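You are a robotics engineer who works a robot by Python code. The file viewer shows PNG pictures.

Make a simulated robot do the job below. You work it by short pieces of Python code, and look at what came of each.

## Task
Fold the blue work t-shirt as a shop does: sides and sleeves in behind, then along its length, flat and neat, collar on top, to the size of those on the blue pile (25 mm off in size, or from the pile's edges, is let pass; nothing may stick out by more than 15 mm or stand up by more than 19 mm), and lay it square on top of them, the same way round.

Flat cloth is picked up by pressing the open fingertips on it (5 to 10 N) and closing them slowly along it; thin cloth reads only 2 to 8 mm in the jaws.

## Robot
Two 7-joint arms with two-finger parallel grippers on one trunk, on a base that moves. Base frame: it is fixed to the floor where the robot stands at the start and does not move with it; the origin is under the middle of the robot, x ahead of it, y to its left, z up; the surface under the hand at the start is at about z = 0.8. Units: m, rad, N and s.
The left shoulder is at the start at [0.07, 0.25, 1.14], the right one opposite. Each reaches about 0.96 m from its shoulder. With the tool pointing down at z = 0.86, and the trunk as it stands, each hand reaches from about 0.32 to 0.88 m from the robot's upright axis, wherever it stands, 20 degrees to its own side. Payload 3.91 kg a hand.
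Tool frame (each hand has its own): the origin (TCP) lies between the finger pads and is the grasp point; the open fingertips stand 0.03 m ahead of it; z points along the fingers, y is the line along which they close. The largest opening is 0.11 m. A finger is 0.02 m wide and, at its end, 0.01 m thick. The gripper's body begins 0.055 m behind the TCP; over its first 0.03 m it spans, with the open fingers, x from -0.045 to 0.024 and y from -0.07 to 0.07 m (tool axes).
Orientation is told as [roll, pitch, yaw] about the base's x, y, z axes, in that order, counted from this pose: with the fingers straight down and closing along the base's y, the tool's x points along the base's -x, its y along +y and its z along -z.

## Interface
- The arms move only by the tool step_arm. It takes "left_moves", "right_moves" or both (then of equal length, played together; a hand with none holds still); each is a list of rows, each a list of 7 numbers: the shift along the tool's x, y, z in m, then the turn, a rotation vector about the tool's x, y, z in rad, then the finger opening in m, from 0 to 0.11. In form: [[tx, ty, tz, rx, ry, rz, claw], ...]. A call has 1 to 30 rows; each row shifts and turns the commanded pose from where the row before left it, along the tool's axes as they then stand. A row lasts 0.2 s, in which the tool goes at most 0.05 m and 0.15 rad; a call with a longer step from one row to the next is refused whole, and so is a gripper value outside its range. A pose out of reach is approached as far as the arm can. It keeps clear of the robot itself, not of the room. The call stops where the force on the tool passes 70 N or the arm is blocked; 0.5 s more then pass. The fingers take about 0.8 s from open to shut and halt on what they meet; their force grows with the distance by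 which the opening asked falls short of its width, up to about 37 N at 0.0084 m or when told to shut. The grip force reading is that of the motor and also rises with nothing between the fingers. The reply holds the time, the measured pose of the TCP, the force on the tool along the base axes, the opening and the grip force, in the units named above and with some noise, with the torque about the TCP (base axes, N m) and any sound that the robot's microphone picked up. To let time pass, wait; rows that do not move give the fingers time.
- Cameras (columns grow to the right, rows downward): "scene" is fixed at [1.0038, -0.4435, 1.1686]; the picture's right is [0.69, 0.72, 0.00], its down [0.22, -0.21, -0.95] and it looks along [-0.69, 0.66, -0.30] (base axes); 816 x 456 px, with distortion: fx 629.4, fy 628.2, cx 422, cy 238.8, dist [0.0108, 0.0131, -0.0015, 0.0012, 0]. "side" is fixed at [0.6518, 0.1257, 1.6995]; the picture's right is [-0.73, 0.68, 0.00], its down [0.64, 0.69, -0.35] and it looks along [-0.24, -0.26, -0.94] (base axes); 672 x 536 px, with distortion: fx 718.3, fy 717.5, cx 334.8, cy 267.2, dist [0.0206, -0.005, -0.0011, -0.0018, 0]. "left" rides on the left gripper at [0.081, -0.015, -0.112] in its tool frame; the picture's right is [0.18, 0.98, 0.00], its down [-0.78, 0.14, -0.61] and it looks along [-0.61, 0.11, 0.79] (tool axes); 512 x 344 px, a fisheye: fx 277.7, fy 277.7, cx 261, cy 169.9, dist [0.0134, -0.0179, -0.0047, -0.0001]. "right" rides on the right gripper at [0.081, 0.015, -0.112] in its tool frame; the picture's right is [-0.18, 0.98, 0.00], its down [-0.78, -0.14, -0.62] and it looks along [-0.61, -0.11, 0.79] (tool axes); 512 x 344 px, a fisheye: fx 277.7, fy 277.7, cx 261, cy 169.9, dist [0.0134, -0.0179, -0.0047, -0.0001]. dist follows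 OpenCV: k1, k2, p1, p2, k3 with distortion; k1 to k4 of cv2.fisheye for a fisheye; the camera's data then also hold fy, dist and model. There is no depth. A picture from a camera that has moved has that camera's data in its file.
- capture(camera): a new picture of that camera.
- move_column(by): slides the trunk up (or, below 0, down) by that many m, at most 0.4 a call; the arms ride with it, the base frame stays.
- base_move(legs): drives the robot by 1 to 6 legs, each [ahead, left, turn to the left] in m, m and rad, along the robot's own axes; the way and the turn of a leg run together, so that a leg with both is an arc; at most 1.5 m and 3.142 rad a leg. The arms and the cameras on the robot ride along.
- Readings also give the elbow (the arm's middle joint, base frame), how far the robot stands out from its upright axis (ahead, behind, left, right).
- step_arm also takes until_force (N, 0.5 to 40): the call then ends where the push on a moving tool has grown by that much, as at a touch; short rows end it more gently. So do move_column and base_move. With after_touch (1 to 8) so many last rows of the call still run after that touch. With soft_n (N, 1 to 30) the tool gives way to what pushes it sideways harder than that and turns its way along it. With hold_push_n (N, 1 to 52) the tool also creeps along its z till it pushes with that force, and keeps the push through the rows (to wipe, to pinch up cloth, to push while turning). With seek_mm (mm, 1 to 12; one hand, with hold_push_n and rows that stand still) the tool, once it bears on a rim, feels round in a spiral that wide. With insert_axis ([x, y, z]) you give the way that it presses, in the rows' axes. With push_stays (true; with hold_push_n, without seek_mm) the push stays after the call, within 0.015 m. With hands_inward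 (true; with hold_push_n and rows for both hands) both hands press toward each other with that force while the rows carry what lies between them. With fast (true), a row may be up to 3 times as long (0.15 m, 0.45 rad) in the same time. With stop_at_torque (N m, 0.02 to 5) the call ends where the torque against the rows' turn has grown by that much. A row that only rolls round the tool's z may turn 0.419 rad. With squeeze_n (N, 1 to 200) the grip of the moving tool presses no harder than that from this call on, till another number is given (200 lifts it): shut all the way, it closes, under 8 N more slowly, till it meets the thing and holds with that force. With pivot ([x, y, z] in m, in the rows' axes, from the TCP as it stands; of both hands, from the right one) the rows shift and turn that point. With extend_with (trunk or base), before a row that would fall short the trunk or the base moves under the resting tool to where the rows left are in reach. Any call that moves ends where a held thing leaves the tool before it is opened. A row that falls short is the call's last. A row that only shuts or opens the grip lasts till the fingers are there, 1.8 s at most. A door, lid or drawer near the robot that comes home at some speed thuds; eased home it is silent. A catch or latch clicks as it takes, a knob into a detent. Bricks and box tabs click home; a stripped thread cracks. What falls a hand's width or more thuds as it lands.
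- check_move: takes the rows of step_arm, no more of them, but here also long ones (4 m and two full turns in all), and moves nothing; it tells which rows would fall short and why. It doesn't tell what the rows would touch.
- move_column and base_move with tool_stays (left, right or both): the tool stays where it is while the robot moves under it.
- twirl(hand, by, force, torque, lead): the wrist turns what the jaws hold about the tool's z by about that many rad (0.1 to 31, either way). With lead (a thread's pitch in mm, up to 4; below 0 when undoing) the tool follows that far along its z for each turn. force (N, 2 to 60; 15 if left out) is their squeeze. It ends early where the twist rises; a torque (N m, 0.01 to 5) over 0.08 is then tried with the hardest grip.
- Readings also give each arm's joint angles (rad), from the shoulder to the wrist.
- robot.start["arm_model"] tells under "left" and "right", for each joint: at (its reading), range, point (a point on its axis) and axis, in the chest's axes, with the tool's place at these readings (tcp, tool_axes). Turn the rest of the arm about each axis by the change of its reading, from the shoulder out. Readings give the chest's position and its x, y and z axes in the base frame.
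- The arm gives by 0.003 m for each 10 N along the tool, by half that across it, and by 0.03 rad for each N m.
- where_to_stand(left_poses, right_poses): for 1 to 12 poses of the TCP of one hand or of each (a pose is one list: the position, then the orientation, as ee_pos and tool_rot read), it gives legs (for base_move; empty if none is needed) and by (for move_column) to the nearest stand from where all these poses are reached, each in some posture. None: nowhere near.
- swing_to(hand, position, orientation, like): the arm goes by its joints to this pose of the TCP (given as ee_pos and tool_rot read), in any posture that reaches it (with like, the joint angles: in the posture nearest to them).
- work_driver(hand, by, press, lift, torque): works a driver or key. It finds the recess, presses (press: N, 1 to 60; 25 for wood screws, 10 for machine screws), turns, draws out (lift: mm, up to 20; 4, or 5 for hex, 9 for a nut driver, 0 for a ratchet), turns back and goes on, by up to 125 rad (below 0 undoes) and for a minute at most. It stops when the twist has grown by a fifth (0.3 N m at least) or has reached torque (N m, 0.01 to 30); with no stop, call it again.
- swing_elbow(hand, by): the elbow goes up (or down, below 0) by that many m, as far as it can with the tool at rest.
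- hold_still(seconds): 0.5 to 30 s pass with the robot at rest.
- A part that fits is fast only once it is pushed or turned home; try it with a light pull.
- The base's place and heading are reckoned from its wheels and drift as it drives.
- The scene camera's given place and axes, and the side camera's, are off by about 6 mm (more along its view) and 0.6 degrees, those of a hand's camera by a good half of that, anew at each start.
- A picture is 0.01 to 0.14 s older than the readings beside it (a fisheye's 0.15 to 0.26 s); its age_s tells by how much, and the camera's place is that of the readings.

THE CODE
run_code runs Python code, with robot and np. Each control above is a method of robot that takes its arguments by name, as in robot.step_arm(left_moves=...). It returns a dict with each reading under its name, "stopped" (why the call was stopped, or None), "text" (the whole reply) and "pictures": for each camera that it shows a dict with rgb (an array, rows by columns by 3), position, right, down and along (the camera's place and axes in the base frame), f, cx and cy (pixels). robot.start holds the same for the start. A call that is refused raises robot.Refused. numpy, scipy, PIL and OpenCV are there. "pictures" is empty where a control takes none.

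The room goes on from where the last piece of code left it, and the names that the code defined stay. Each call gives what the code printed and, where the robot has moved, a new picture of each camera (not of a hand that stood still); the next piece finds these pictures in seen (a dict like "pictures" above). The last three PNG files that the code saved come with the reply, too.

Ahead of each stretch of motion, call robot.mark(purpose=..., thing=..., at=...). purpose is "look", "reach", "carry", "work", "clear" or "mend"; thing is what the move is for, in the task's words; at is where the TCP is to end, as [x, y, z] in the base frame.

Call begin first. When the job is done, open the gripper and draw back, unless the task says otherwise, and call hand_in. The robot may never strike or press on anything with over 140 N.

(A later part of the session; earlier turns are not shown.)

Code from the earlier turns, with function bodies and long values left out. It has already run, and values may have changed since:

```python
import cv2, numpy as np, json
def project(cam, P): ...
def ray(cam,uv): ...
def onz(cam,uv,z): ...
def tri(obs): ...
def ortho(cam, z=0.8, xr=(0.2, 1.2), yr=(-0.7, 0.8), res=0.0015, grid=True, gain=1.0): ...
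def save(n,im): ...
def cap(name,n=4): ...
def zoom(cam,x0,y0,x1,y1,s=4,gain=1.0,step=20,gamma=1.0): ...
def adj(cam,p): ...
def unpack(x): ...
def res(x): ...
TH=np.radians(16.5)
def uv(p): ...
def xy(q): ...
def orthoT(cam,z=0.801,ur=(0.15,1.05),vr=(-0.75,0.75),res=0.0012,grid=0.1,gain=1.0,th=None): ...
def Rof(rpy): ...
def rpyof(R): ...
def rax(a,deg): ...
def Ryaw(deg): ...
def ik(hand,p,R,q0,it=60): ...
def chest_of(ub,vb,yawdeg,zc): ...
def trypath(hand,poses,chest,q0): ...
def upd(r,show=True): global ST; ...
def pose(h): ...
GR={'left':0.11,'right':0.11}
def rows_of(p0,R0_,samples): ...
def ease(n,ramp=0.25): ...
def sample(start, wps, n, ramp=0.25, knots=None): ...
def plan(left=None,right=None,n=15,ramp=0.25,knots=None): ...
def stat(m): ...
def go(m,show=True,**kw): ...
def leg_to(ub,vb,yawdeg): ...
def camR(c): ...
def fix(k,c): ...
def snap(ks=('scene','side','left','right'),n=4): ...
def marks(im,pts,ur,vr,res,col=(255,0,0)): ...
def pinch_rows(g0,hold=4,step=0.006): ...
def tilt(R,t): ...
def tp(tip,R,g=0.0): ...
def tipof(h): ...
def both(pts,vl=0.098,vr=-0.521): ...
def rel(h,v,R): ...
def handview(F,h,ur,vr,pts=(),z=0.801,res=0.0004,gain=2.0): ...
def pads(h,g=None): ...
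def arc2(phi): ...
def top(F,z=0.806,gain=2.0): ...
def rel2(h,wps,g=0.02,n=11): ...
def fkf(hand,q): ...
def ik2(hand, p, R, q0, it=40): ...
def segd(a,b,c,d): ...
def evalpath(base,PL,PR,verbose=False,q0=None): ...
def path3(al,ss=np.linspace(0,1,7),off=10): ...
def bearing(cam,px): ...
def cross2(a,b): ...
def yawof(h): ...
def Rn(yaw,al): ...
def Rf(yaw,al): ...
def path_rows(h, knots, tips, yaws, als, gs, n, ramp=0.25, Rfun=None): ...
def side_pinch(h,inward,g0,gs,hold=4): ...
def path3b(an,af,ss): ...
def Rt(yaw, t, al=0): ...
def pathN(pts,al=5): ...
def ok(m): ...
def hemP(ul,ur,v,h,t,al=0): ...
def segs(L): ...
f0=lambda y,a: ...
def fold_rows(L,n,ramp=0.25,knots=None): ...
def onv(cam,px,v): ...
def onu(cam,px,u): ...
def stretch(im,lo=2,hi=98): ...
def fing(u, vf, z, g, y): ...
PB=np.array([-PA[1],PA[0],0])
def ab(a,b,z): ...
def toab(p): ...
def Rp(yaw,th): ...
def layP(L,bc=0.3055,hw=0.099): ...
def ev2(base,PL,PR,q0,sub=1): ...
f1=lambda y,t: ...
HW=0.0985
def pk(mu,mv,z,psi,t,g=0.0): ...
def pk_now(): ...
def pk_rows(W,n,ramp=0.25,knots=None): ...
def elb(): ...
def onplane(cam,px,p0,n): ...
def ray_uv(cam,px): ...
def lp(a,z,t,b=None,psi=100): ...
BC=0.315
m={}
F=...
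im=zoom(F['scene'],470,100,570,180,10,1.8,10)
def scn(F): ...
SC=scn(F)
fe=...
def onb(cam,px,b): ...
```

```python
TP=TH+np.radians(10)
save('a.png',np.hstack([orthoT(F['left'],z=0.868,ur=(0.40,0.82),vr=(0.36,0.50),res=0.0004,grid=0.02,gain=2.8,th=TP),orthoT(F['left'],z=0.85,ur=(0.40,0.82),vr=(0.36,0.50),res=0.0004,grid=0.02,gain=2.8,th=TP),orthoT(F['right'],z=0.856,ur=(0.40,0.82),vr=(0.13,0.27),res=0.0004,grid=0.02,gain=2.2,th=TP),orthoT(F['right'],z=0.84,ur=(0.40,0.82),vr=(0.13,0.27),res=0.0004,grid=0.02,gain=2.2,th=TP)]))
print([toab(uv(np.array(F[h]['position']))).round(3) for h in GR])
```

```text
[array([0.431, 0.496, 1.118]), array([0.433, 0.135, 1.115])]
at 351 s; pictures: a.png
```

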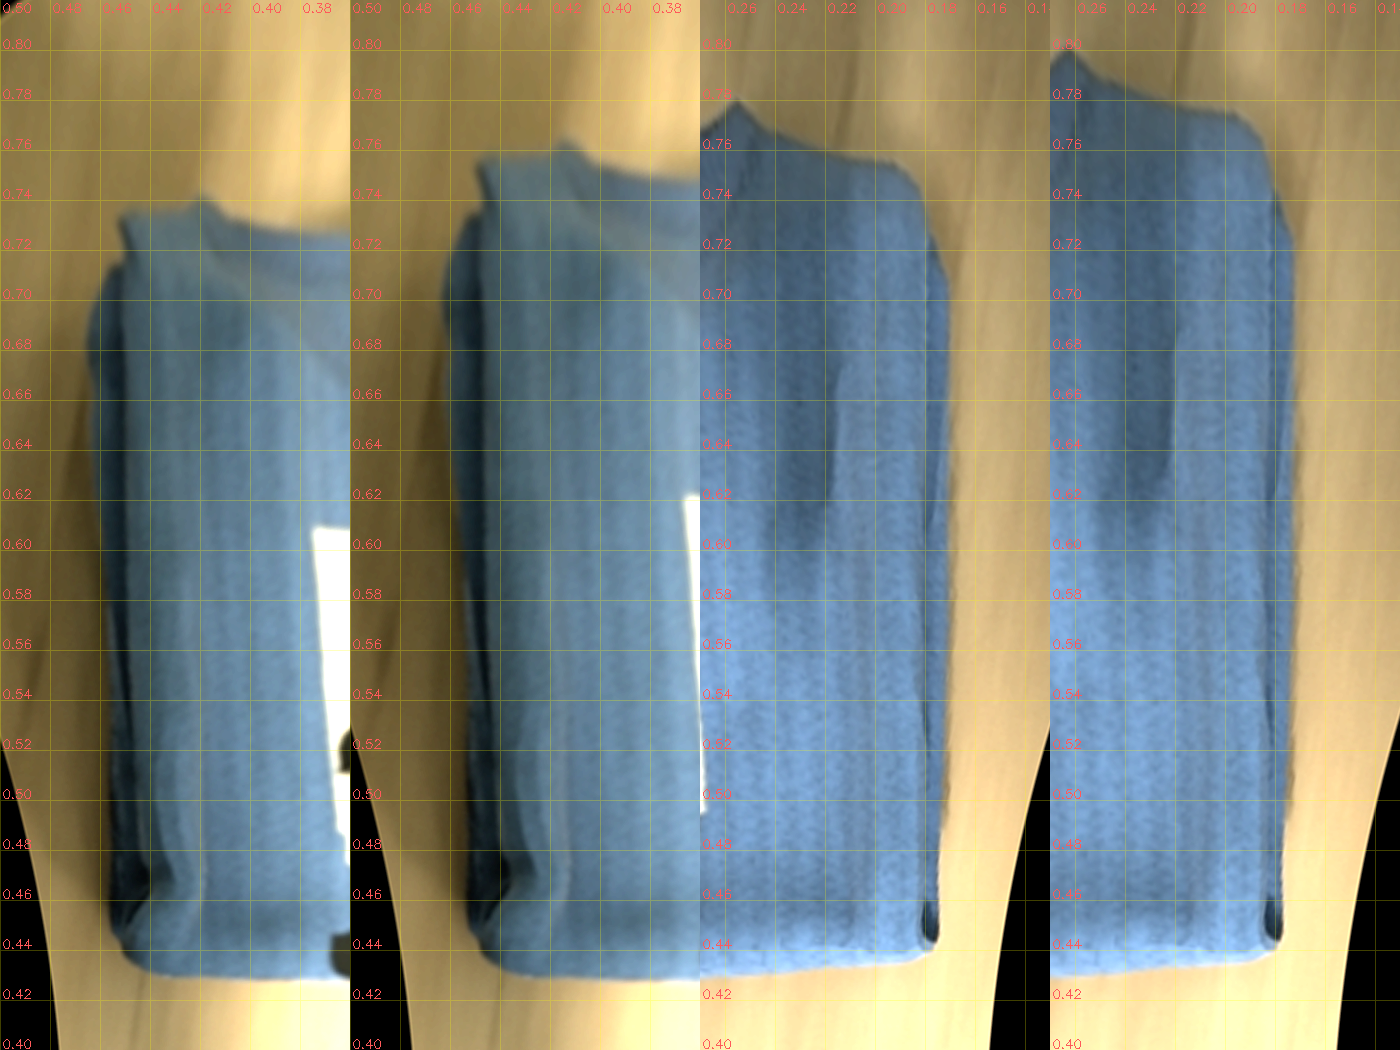

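```python
def pp(a,z,g,bl=0.436,br=0.192):
    return tp(ab(a,bl,z),Rp(-80,0),g),tp(ab(a,br,z),Rp(100,0),g)
def two(Ws,n,ramp=0.25,knots=None):
    return plan(left=[w[0] for w in Ws],right=[w[1] for w in Ws],n=n,ramp=ramp,knots=knots)
def sil(SC):
    # far and near outline of the shirt from the scene picture
    im=SC['rgb'].astype(float); blue=(im[...,2]-im[...,0]); out=[]
    for x in (526,535,545,560,580,600,620,640,660,672):
        col=blue[180:230,x-1:x+2].mean(1); k=np.argmax(col>9); y=180+k-1+(9-col[k-1])/(col[k]-col[k-1]); P=onb(SC,(x,y),0.43); out.append((round(P[0],2),round(P[2],3)))
    return out
print('before',sil(SC))
robot.mark(purpose='work',thing='blue work t-shirt (press the side rolls flat)',at=[float(x) for x in xy(ab(0.50,0.436,0.876))])
m=two([pp(0.497,0.905,0.09),pp(0.50,0.853,0.09)],9)
if ok(m):
    go(m,False)
    go({'left_moves':[[0,0,0,0,0,0,0.09]]*7,'right_moves':[[0,0,0,0,0,0,0.09]]*7},hold_push_n=6); elb()
    for h in GR: print(h,toab(tipof(h)).round(4))
    F=snap(); save('c.png',zoom(F['scene'],470,170,730,300,5,1.5,20))
    save('b.png',np.hstack([zoom(F['left'],100,10,440,230,2.5,2.6,0),zoom(F['right'],90,10,430,230,2.5,2.2,0)]))
```

```text
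before [(np.float64(0.45), np.float64(0.881)), (np.float64(0.47), np.float64(0.88)), (np.float64(0.49), np.float64(0.879)), (np.float64(0.52), np.float64(0.878)), (np.float64(0.56), np.float64(0.876)), (np.float64(0.6), np.float64(0.874)), (np.float64(0.64), np.float64(0.874)), (np.float64(0.68), np.float64(0.874)), (np.float64(0.72), np.float64(0.875)), (np.float64(0.74), np.float64(0.872))]
left_moves 9 max step 0.021 m 0.027 rad
right_moves 9 max step 0.022 m 0.029 rad
every row is in reach
t 355.4 stopped: None
  left uvz [0.4187 0.5164 0.8781] rpy [  0.3   0.  -63.5] F [-0.6 -0.5  3.8] open 0.09 grip 0.4 q [ 1.14  0.9  -1.91  1.7   1.14 -0.96 -0.85]
  right uvz [0.4591 0.2757 0.8788] rpy [  0.    0.  116.6] F [0.3 0.2 3.4] open 0.0897 grip 0.1 q [ 0.95  0.12 -1.75  1.53  0.95 -1.33  0.24]
  base [0.0992, 0.054, 0.732] chest [0.101, 0.058, 1.404]
elbows {'left': array([0.15 , 0.653, 1.288]), 'right': array([ 0.585, -0.06 ,  1.17 ])} stands out [0.55, 0.29, 0.63, 0.35]
left [0.5022 0.4359 0.8481]
right [0.5    0.1918 0.8488]
at 356 s; pictures: scene, right, left, side, c.png, b.png
```

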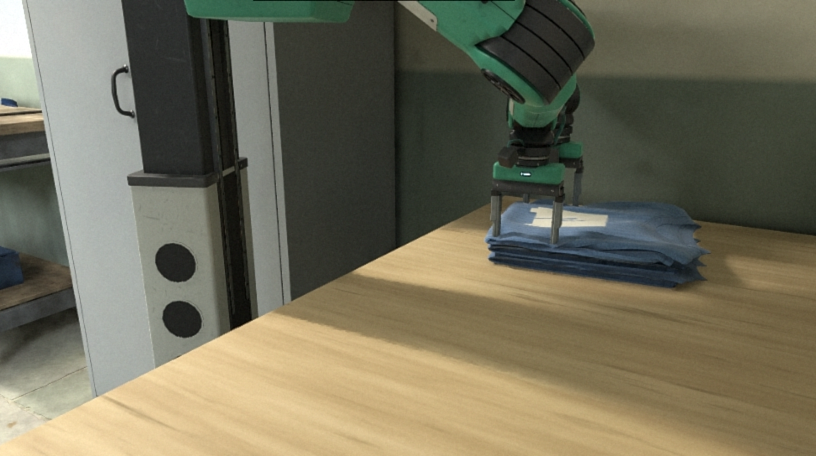

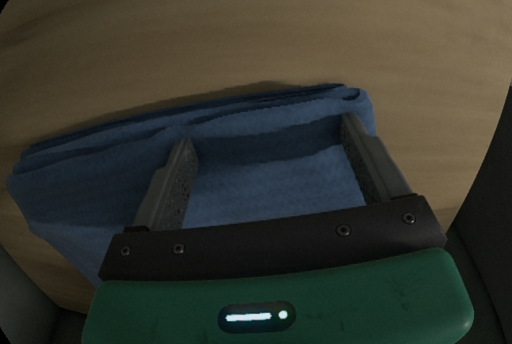

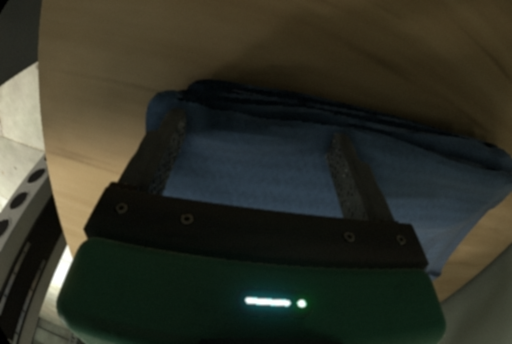

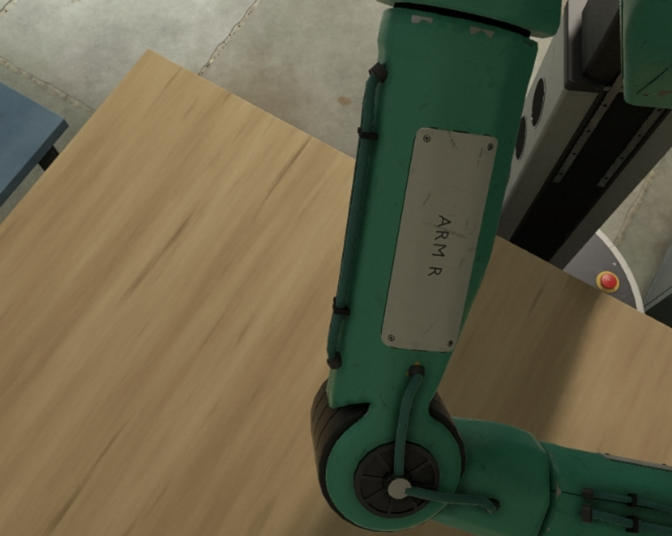

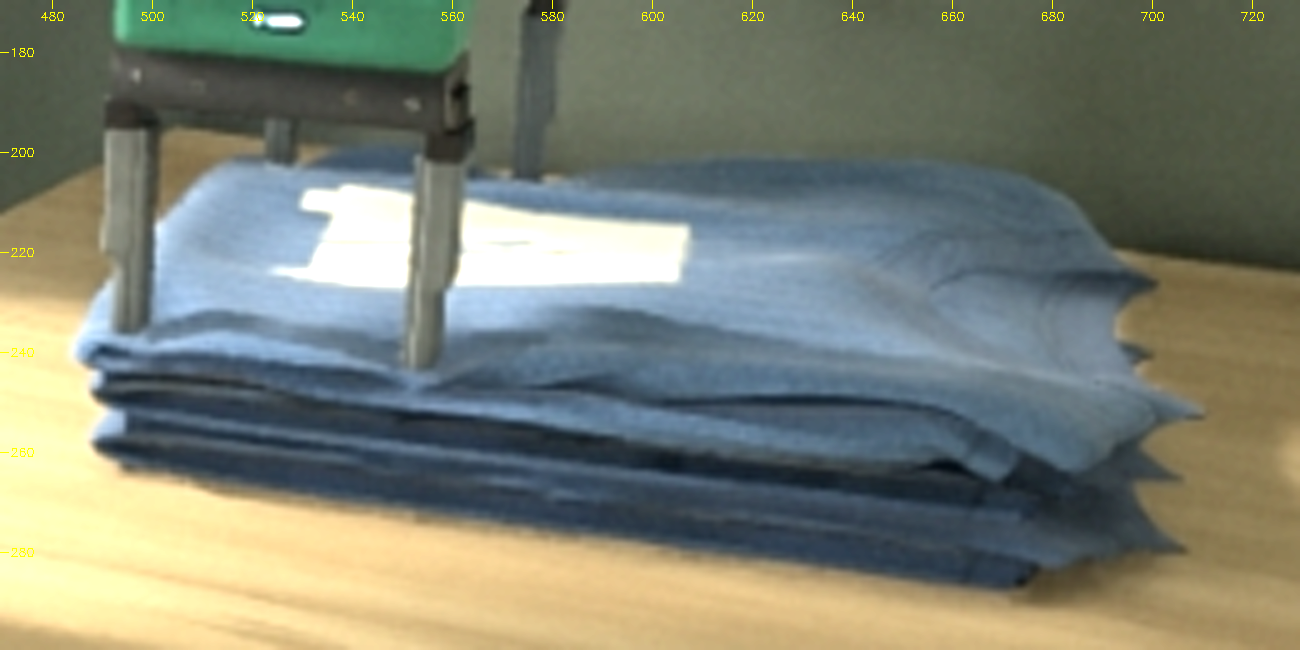

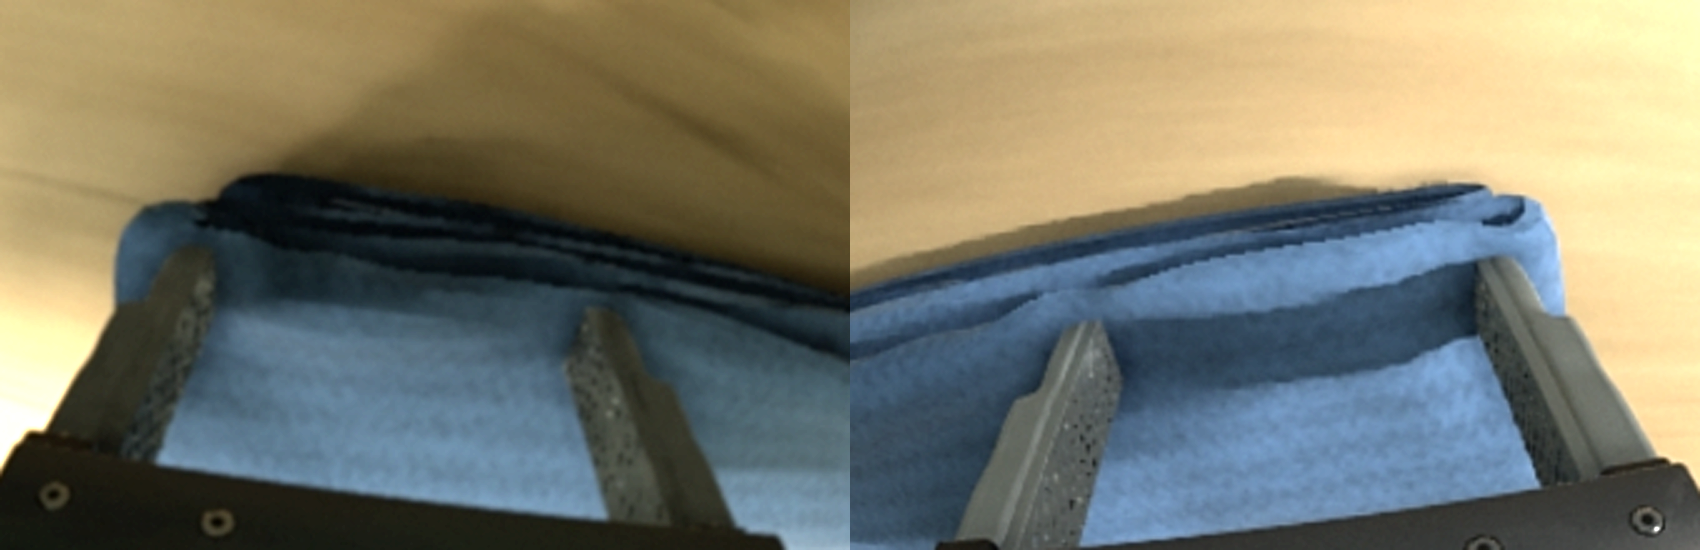

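```python
robot.mark(purpose='work',thing='blue work t-shirt (press the side rolls flat)',at=[float(x) for x in xy(ab(0.66,0.439,0.922))])
m=two([pp(0.505,0.888,0.09),pp(0.58,0.908,0.08,0.438),pp(0.66,0.893,0.075,0.439)],11)
if ok(m):
    go(m); elb()
    F=snap(n=8); SC=scn(F); print('after',[(float(a),float(b)) for a,b in sil(SC)])
    save('c.png',zoom(F['scene'],470,170,730,300,5,1.5,20))
    save('b.png',np.hstack([zoom(F['left'],20,10,440,230,2,2.6,0),zoom(F['right'],90,10,510,230,2,2.2,0)]))
```

```text
left_moves 11 max step 0.029 m 0.002 rad
right_moves 11 max step 0.029 m 0.001 rad
every row is in reach
t 358.7 stopped: None
  left uvz [0.5737 0.5468 0.9217] rpy [  0.   -0.1 -63.5] F [-0.   0.3  0.1] open 0.0737 grip 0.1 q [ 1.23  0.64 -1.8   1.3   1.4  -1.09 -1.11]
  right uvz [0.6167 0.3029 0.9212] rpy [3.000e-01 1.000e-01 1.163e+02] F [ 0.1 -0.4  0. ] open 0.0737 grip 0.1 q [ 1.08  0.15 -1.62  1.26  1.14 -1.32 -0.12]
  base [0.0992, 0.054, 0.732] chest [0.1026, 0.0589, 1.4035]
elbows {'left': array([0.25 , 0.616, 1.29 ]), 'right': array([ 0.615, -0.056,  1.215])} stands out [0.7, 0.29, 0.56, 0.36]
after [(0.45, 0.874), (0.47, 0.873), (0.49, 0.875), (0.52, 0.872), (0.56, 0.866), (0.61, 0.817), (0.64, 0.874), (0.68, 0.874), (0.72, 0.863), (0.74, 0.872)]
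at 359 s; pictures: scene, right, left, side, c.png, b.png
```

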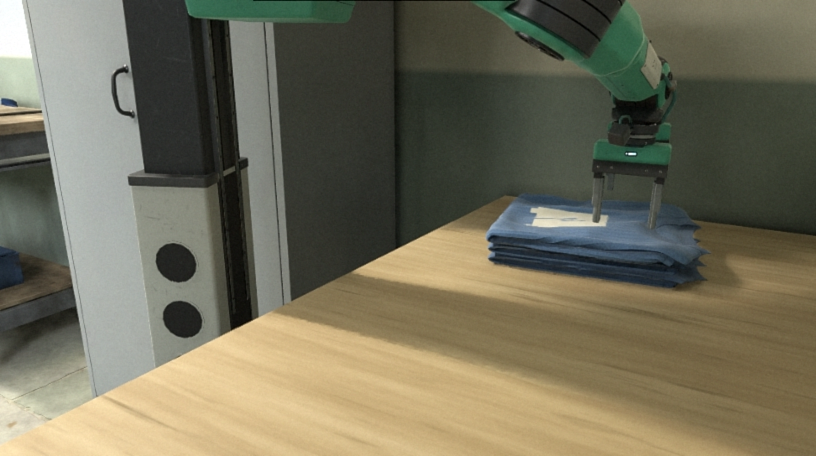

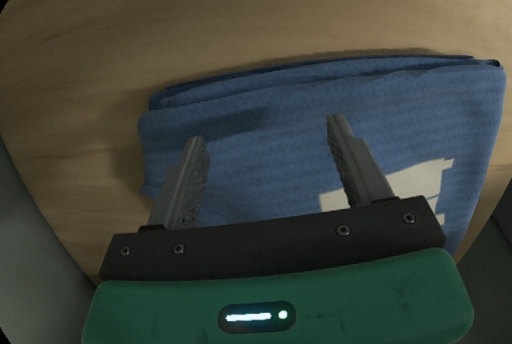

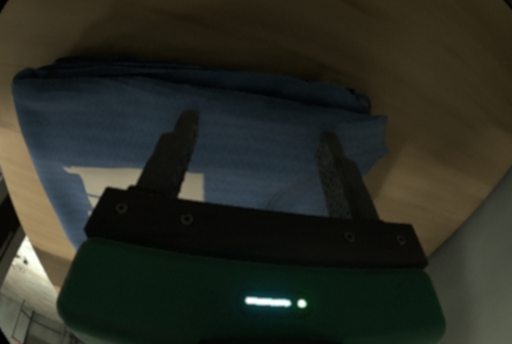

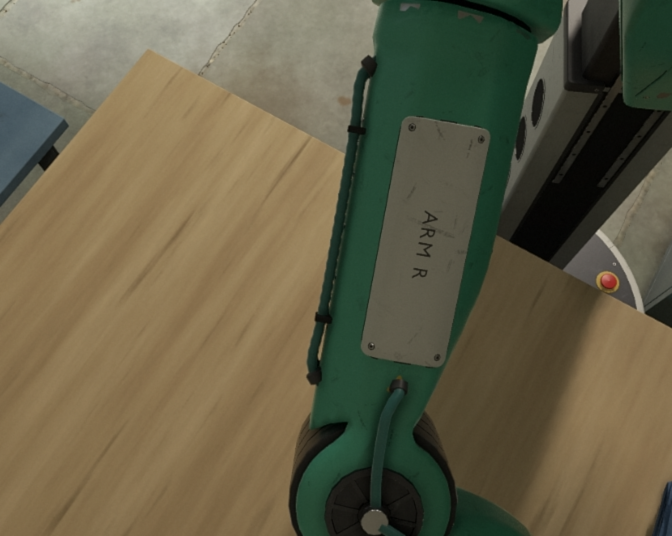

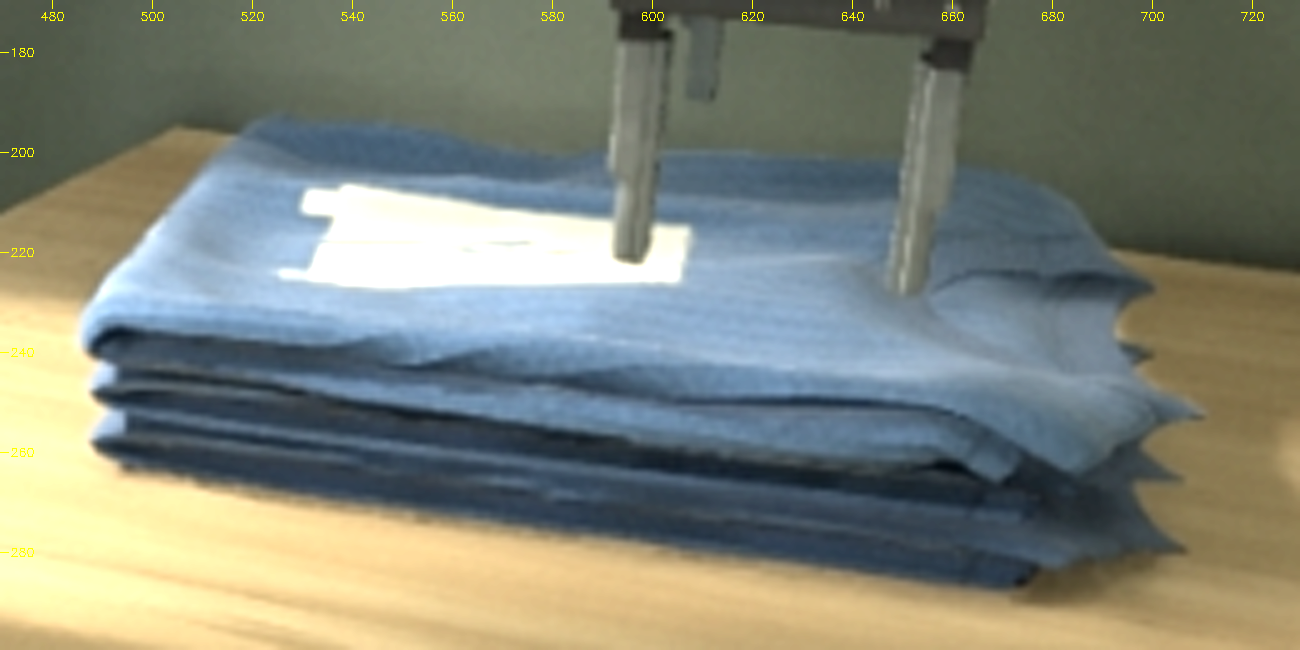

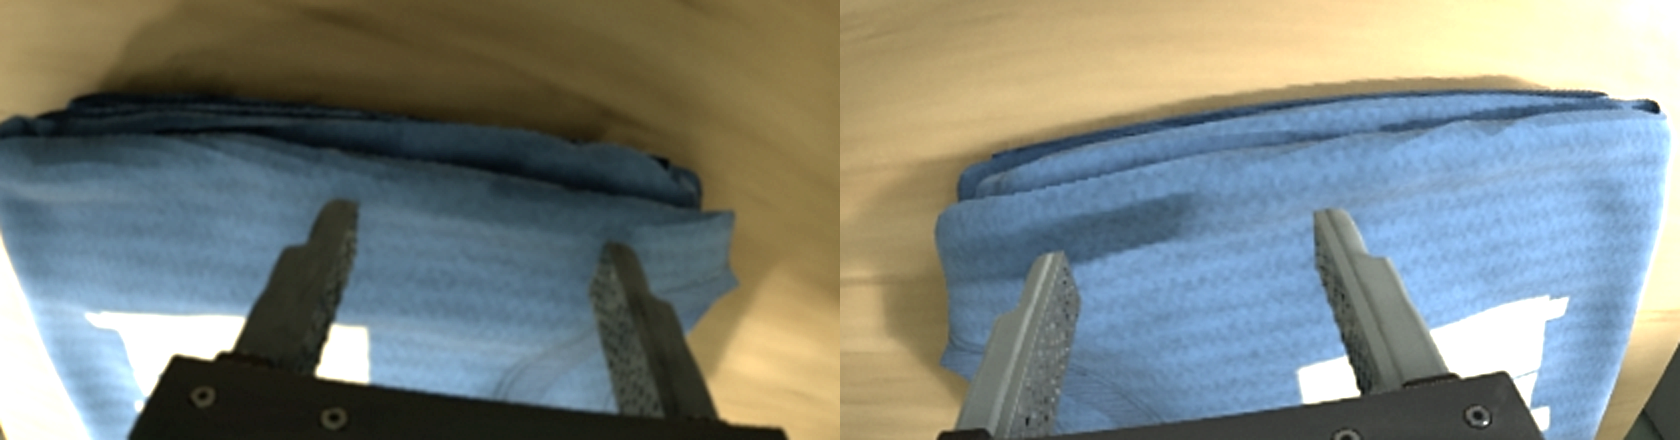

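```python
def Lp(a,b,z,g=0.07): return tp(ab(a,b,z),Rp(-80,0),g)
def pat_path(start,stops,zlo=0.848,zhi=0.886):
    S=[]; cur=start
    for a,b in stops:
        c=toab(cur[0]); dist=abs(c[0]-a)
        if dist>0.01:
            S+=sample(cur,[Lp(c[0],c[1],zhi-0.012),Lp((c[0]+a)/2,(c[1]+b)/2,zhi+0.1*dist),Lp(a,b,zhi-0.008),Lp(a,b,zlo)],6+int(dist/0.04),0.25)
        else:
            S+=sample(cur,[Lp(a,b,zlo)],4,0.3)
        cur=S[-1]; S+=[cur]*2
    return S
robot.mark(purpose='work',thing='blue work t-shirt (press the side roll flat)',at=[float(x) for x in xy(ab(0.70,0.44,0.878))])
p,R=pose('left'); S=pat_path((p,R,0.075),[(0.66,0.439),(0.70,0.44)])
ml=rows_of(p,R,S)
pr,Rr=pose('right'); mr=rows_of(pr,Rr,sample((pr,Rr,0.075),[tp(ab(0.57,0.165,1.03),Rp(100,0),0.075)],len(ml)))
m={'left_moves':ml,'right_moves':mr}
if ok(m):
    go(m); elb(); print(toab(tipof('left')))
    robot.mark(purpose='work',thing='blue work t-shirt (press the side roll flat)',at=[float(x) for x in xy(ab(0.505,0.436,0.878))])
    p,R=pose('left'); S=pat_path((p,R,0.07),[(0.545,0.437),(0.508,0.436)])
    S+=sample(S[-1],[Lp(0.508,0.436,0.885),Lp(0.55,0.44,0.99)],7)
    m={'left_moves':rows_of(p,R,S)}
    if ok(m):
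        go(m); elb()
    F=snap(n=8); SC=scn(F); print('after',[(float(a),float(b)) for a,b in sil(SC)])
    save('c.png',zoom(F['scene'],470,170,730,300,5,1.5,20))
    save('a.png',np.hstack([orthoT(F[h],z=0.855,ur=(0.38,0.86),vr=(0.1,0.52),res=0.0006,grid=0.02,gain=2.2,th=TP) for h in ('left','right')]))
```

```text
left_moves 14 max step 0.024 m 0.000 rad
right_moves 14 max step 0.016 m 0.001 rad
every row is in reach
t 362.0 stopped: None
  left uvz [0.6129 0.555  0.8788] rpy [ -0.1  -0.1 -63.4] F [0.4 0.2 1.1] open 0.0695 grip 0.1 q [ 1.16  0.5  -1.76  1.01  1.44 -1.06 -1.26]
  right uvz [0.5331 0.2615 1.0592] rpy [-3.000e-01  1.000e-01  1.165e+02] F [ 0.4 -0.1 -0.1] open 0.0737 grip 0.0 q [ 1.2   0.26 -1.56  1.77  1.2  -1.56  0.21]
  base [0.0992, 0.054, 0.732] chest [0.1028, 0.0585, 1.404]
elbows {'left': array([0.289, 0.577, 1.256]), 'right': array([ 0.647, -0.093,  1.263])} stands out [0.74, 0.29, 0.5, 0.39]
[0.69986681 0.44007745 0.84880012]
left_moves 26 max step 0.040 m 0.002 rad
every row is in reach
t 367.7 stopped: None
  left uvz [0.4652 0.5297 1.0194] rpy [  0.   -0.2 -63.7] F [ 0.1  0.1 -0.2] open 0.0695 grip 0.1 q [ 1.36  0.96 -1.81  1.82  1.33 -1.2  -0.92]
  right uvz [0.5324 0.2617 1.0597] rpy [-3.000e-01  1.000e-01  1.165e+02] F [0.2 0.  0.1] open 0.0737 grip 0.1 q [ 1.2   0.26 -1.56  1.77  1.2  -1.56  0.2 ]
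  base [0.0992, 0.054, 0.732] chest [0.1019, 0.0586, 1.4045]
elbows {'left': array([0.146, 0.667, 1.348]), 'right': array([ 0.647, -0.093,  1.264])} stands out [0.6, 0.29, 0.65, 0.39]
after [(0.45, 0.873), (0.47, 0.87), (0.49, 0.87), (0.52, 0.869), (0.56, 0.865), (0.6, 0.866), (0.64, 0.869), (0.68, 0.867), (0.72, 0.868), (0.74, 0.863)]
at 368 s; pictures: scene, right, left, side, c.png, a.png
```

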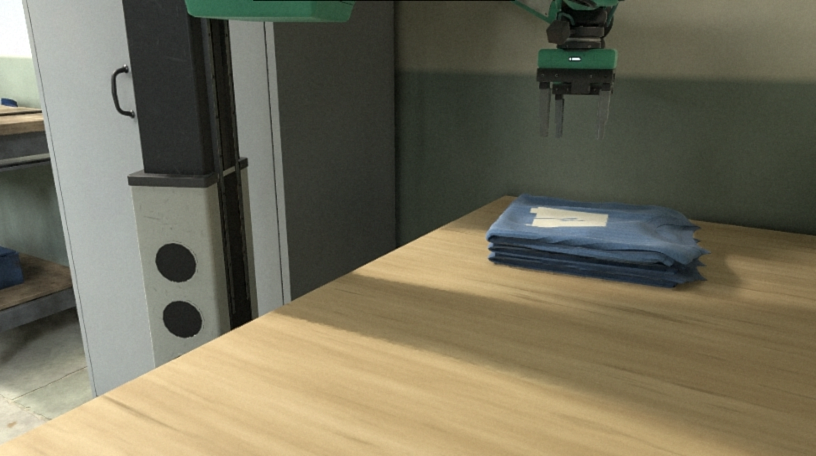

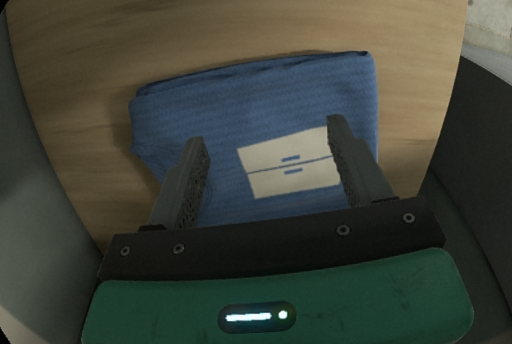

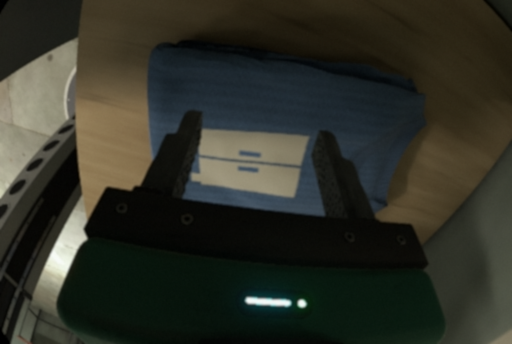

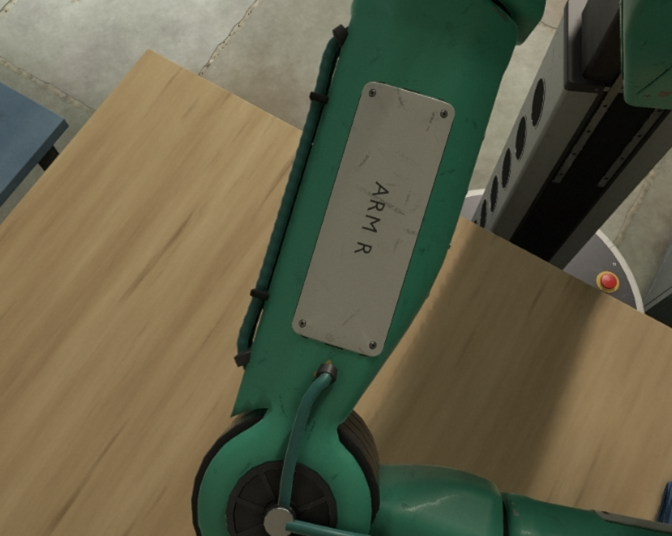

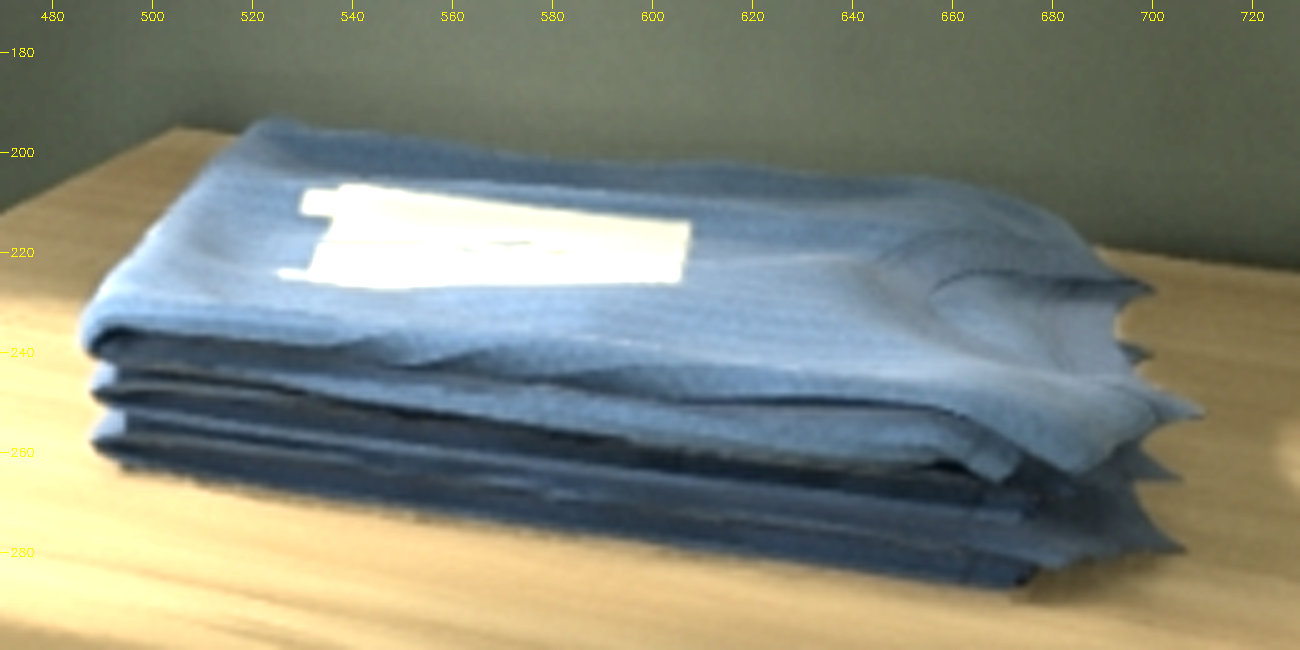

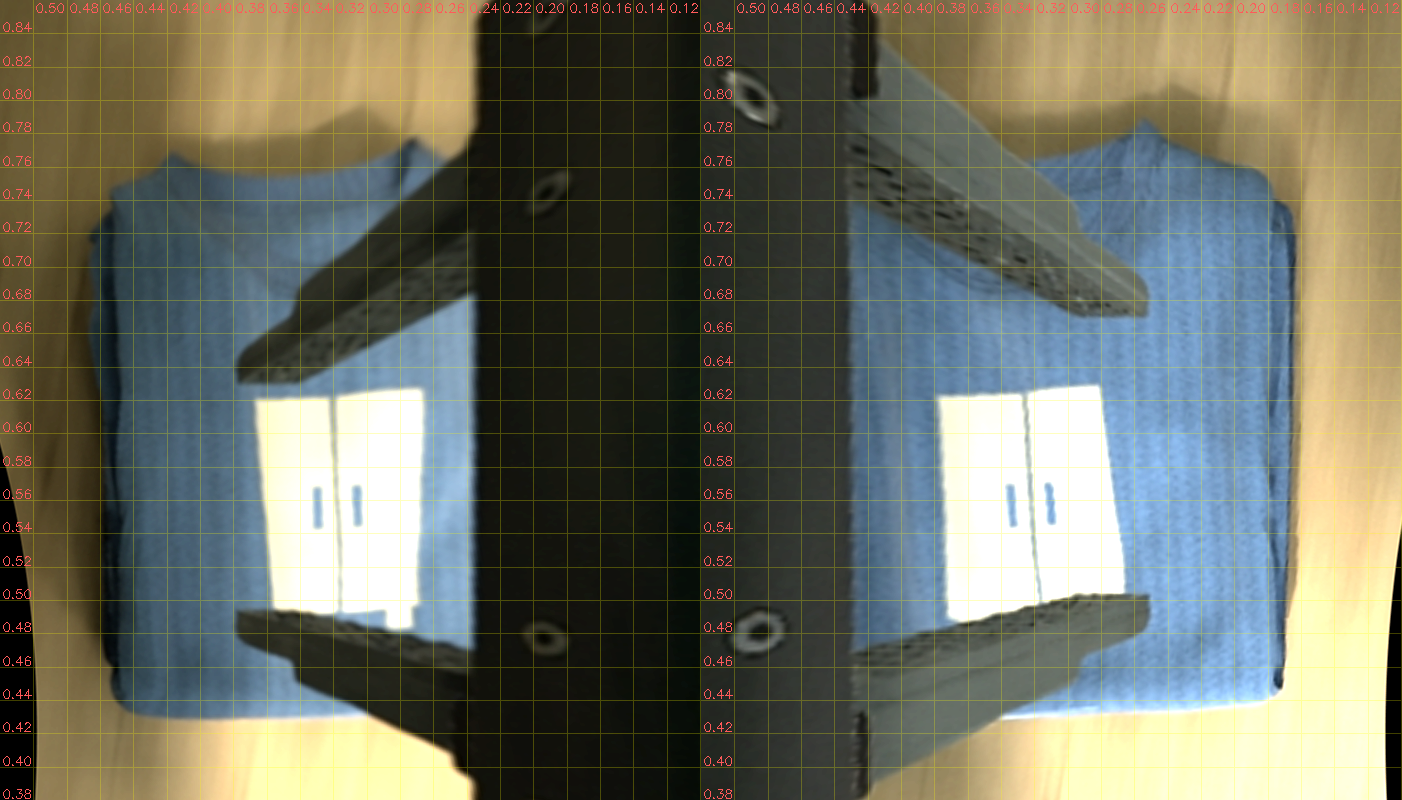

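```python
F=snap(n=16); SC=scn(F)
print([toab(uv(np.array(F[h]['position']))).round(3) for h in GR])
save('a.png',np.hstack([orthoT(F['left'],z=0.848,ur=(0.40,0.82),vr=(0.36,0.50),res=0.0004,grid=0.02,gain=3.6,th=TP),orthoT(F['right'],z=0.846,ur=(0.40,0.82),vr=(0.13,0.27),res=0.0004,grid=0.02,gain=2.3,th=TP)]))
save('b.png',zoom(F['left'],135,25,440,125,5,4.0,20,0.8))
save('c.png',zoom(F['right'],115,35,390,135,5,2.3,20,0.9))
```

```text
[array([0.535, 0.523, 1.134]), array([0.555, 0.083, 1.172])]
at 368 s; pictures: a.png, b.png, c.png
```

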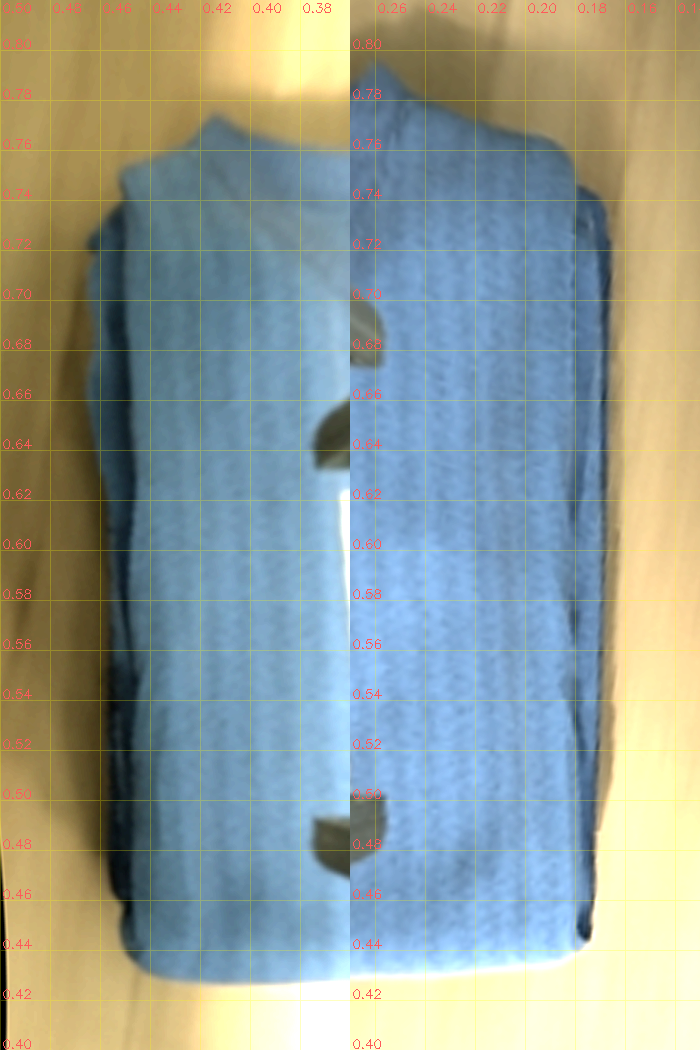

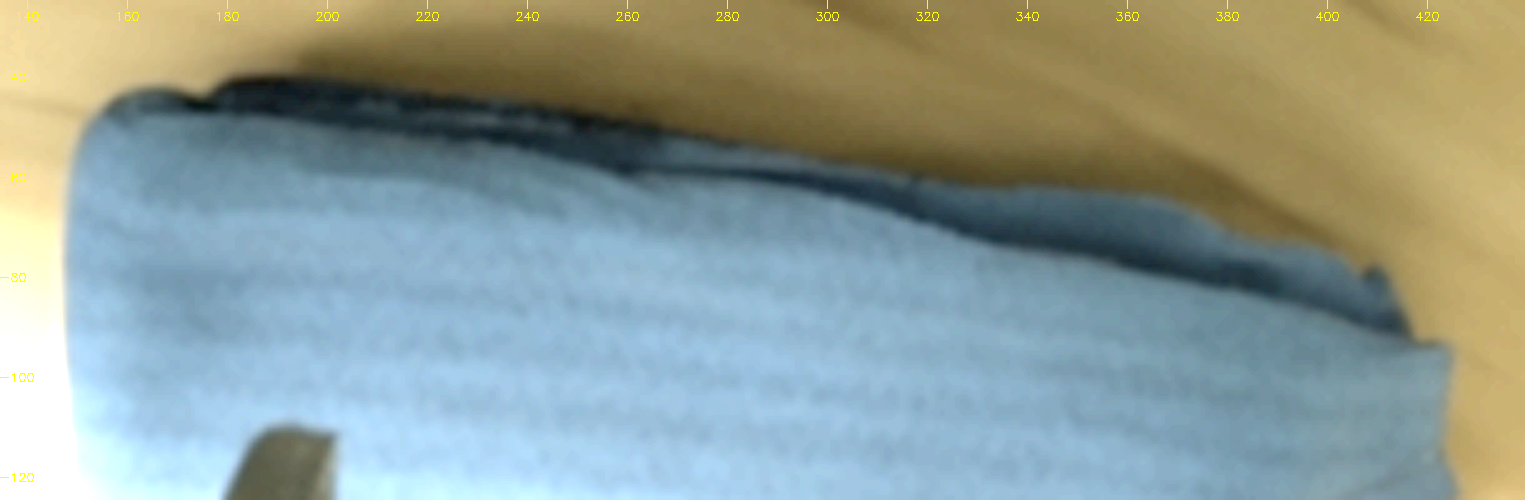

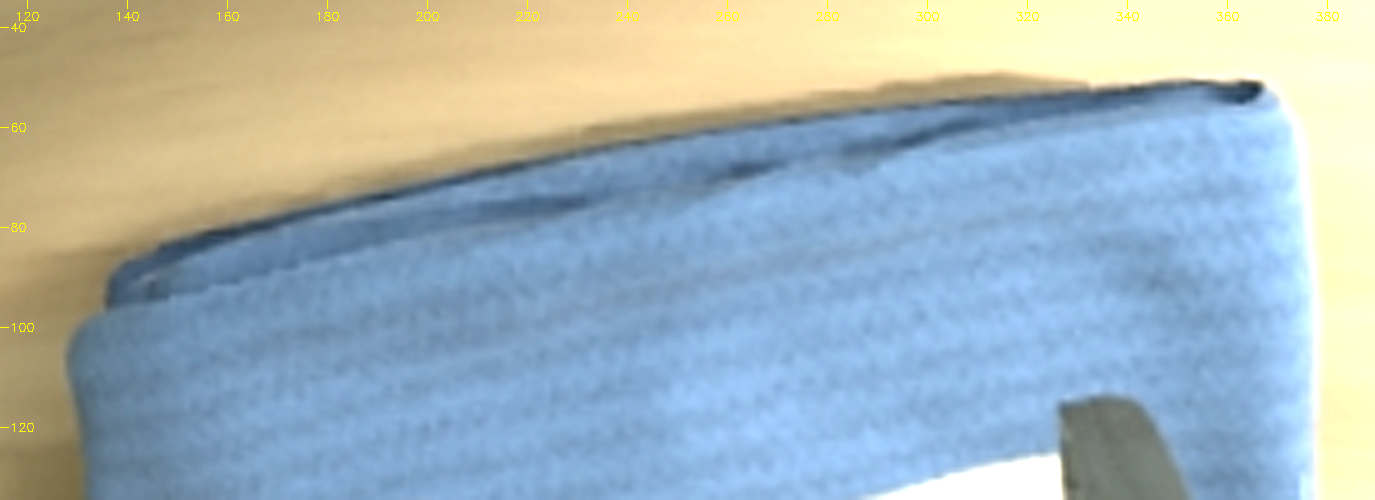

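```python
robot.mark(purpose='work',thing='blue work t-shirt (tuck in the lower left edge)',at=[float(x) for x in xy(ab(0.692,0.465,0.868))])
m=plan(left=[Lp(0.66,0.478,0.91,0.05),Lp(0.692,0.484,0.865,0.045),Lp(0.692,0.483,0.8385,0.045)],n=11)
if ok(m):
    go(m,False)
    m=plan(left=[Lp(0.692,0.4645,0.8385,0.045)],n=5,ramp=0.2)
    go(m,until_force=3); print(toab(tipof('left')).round(4))
    F=snap(['left']); save('b.png',zoom(F['left'],60,20,460,230,3,4.0,0,0.8))
```

```text
left_moves 11 max step 0.029 m 0.001 rad
every row is in reach
t 372.3 stopped: None
  left uvz [0.6015 0.5779 0.868 ] rpy [ -0.1   0.1 -63.2] F [ 0.1  0.6 -0.1] open 0.0445 grip 0.0 q [ 1.14  0.52 -1.76  0.98  1.46 -1.03 -1.31]
  right uvz [0.5326 0.2614 1.0597] rpy [-3.000e-01  1.000e-01  1.165e+02] F [ 0.  -0.2 -0.2] open 0.0737 grip 0.0 q [ 1.2   0.26 -1.56  1.77  1.2  -1.56  0.21]
  base [0.0992, 0.054, 0.732] chest [0.1029, 0.0584, 1.4046]
[0.6926 0.4647 0.838 ]
at 373 s; pictures: scene, left, side, b.png
```

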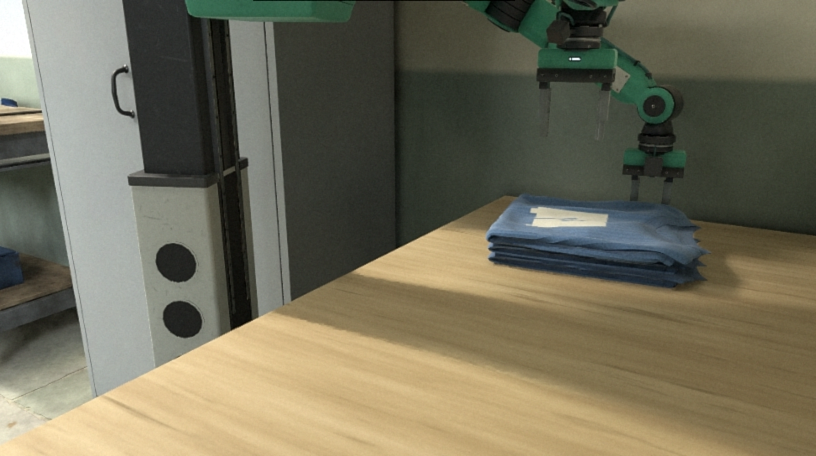

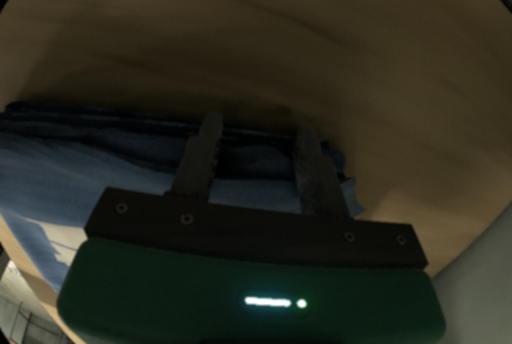

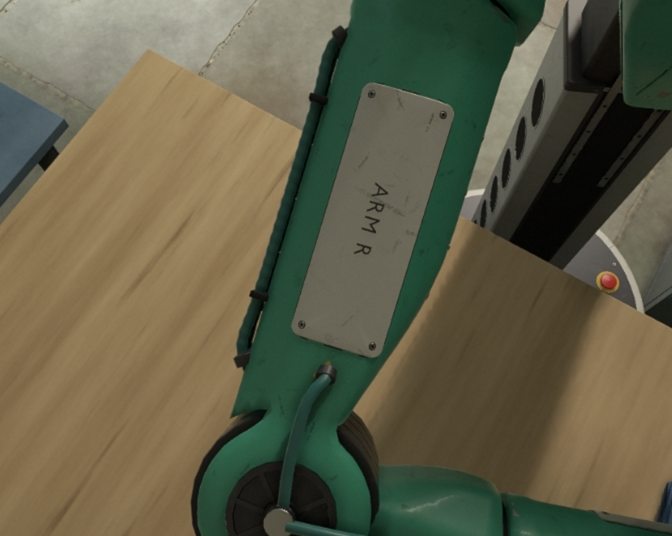

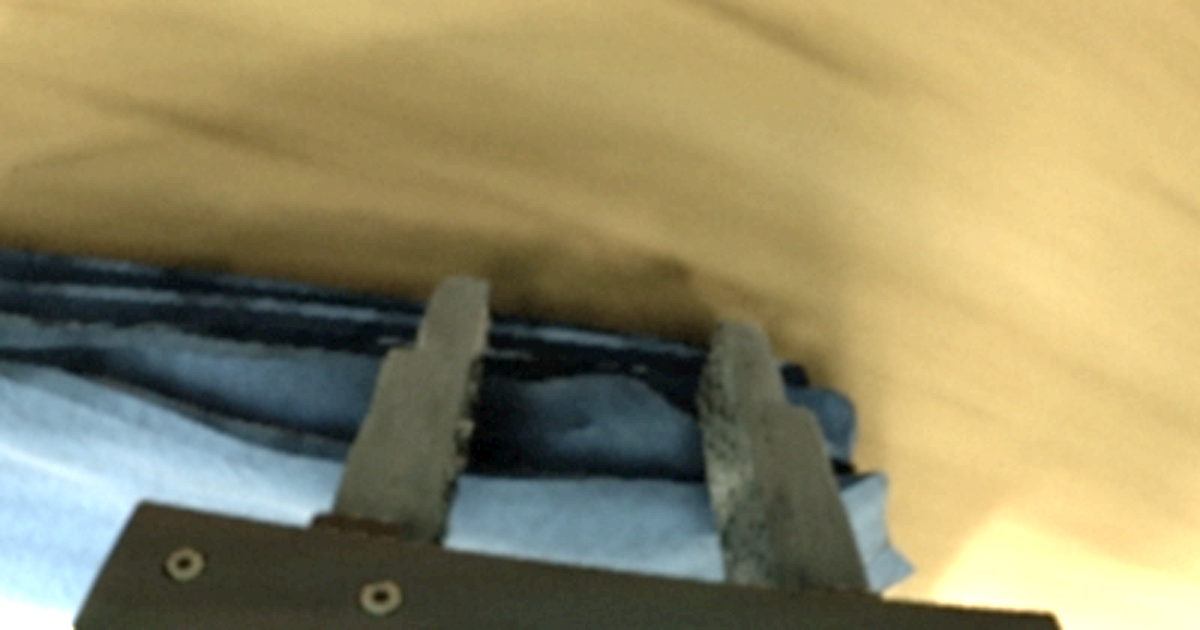

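```python
robot.mark(purpose='clear',thing='blue work t-shirt',at=[float(x) for x in xy(ab(0.60,0.445,1.05))])
m=plan(left=[Lp(0.692,0.478,0.845,0.045),Lp(0.68,0.478,0.90,0.055),Lp(0.60,0.445,1.02,0.08)],n=12)
if ok(m):
    go(m); elb()
    F=snap(n=16); SC=scn(F); print('heights',[(float(a),float(b)) for a,b in sil(SC)])
    print([toab(uv(np.array(F[h]['position']))).round(3) for h in GR])
    save('a.png',np.hstack([orthoT(F['left'],z=0.848,ur=(0.40,0.82),vr=(0.30,0.50),res=0.0004,grid=0.02,gain=3.4,th=TP),orthoT(F['right'],z=0.846,ur=(0.40,0.82),vr=(0.13,0.33),res=0.0004,grid=0.02,gain=2.3,th=TP)]))
    save('c.png',zoom(F['scene'],470,170,730,300,5,1.5,20))
```

```text
left_moves 12 max step 0.027 m 0.004 rad
every row is in reach
t 376.1 stopped: None
  left uvz [0.5126 0.5421 1.0502] rpy [  0.4  -0.1 -63.6] F [0.4 0.1 0. ] open 0.0805 grip 0.2 q [ 1.42  0.88 -1.78  1.71  1.42 -1.25 -0.98]
  right uvz [0.5325 0.2616 1.0597] rpy [-3.000e-01  1.000e-01  1.165e+02] F [ 0.1 -0.2 -0.1] open 0.0737 grip 0.0 q [ 1.2   0.26 -1.56  1.77  1.2  -1.56  0.2 ]
  base [0.0992, 0.054, 0.732] chest [0.1021, 0.0588, 1.404]
elbows {'left': array([0.177, 0.661, 1.359]), 'right': array([ 0.647, -0.093,  1.264])} stands out [0.65, 0.29, 0.63, 0.39]
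heights [(0.45, 0.873), (0.47, 0.87), (0.49, 0.87), (0.52, 0.869), (0.56, 0.866), (0.6, 0.867), (0.64, 0.871), (0.68, 0.87), (0.72, 0.87), (0.74, 0.867)]
[array([0.583, 0.527, 1.164]), array([0.555, 0.083, 1.172])]
at 376 s; pictures: scene, left, side, a.png, c.png
```

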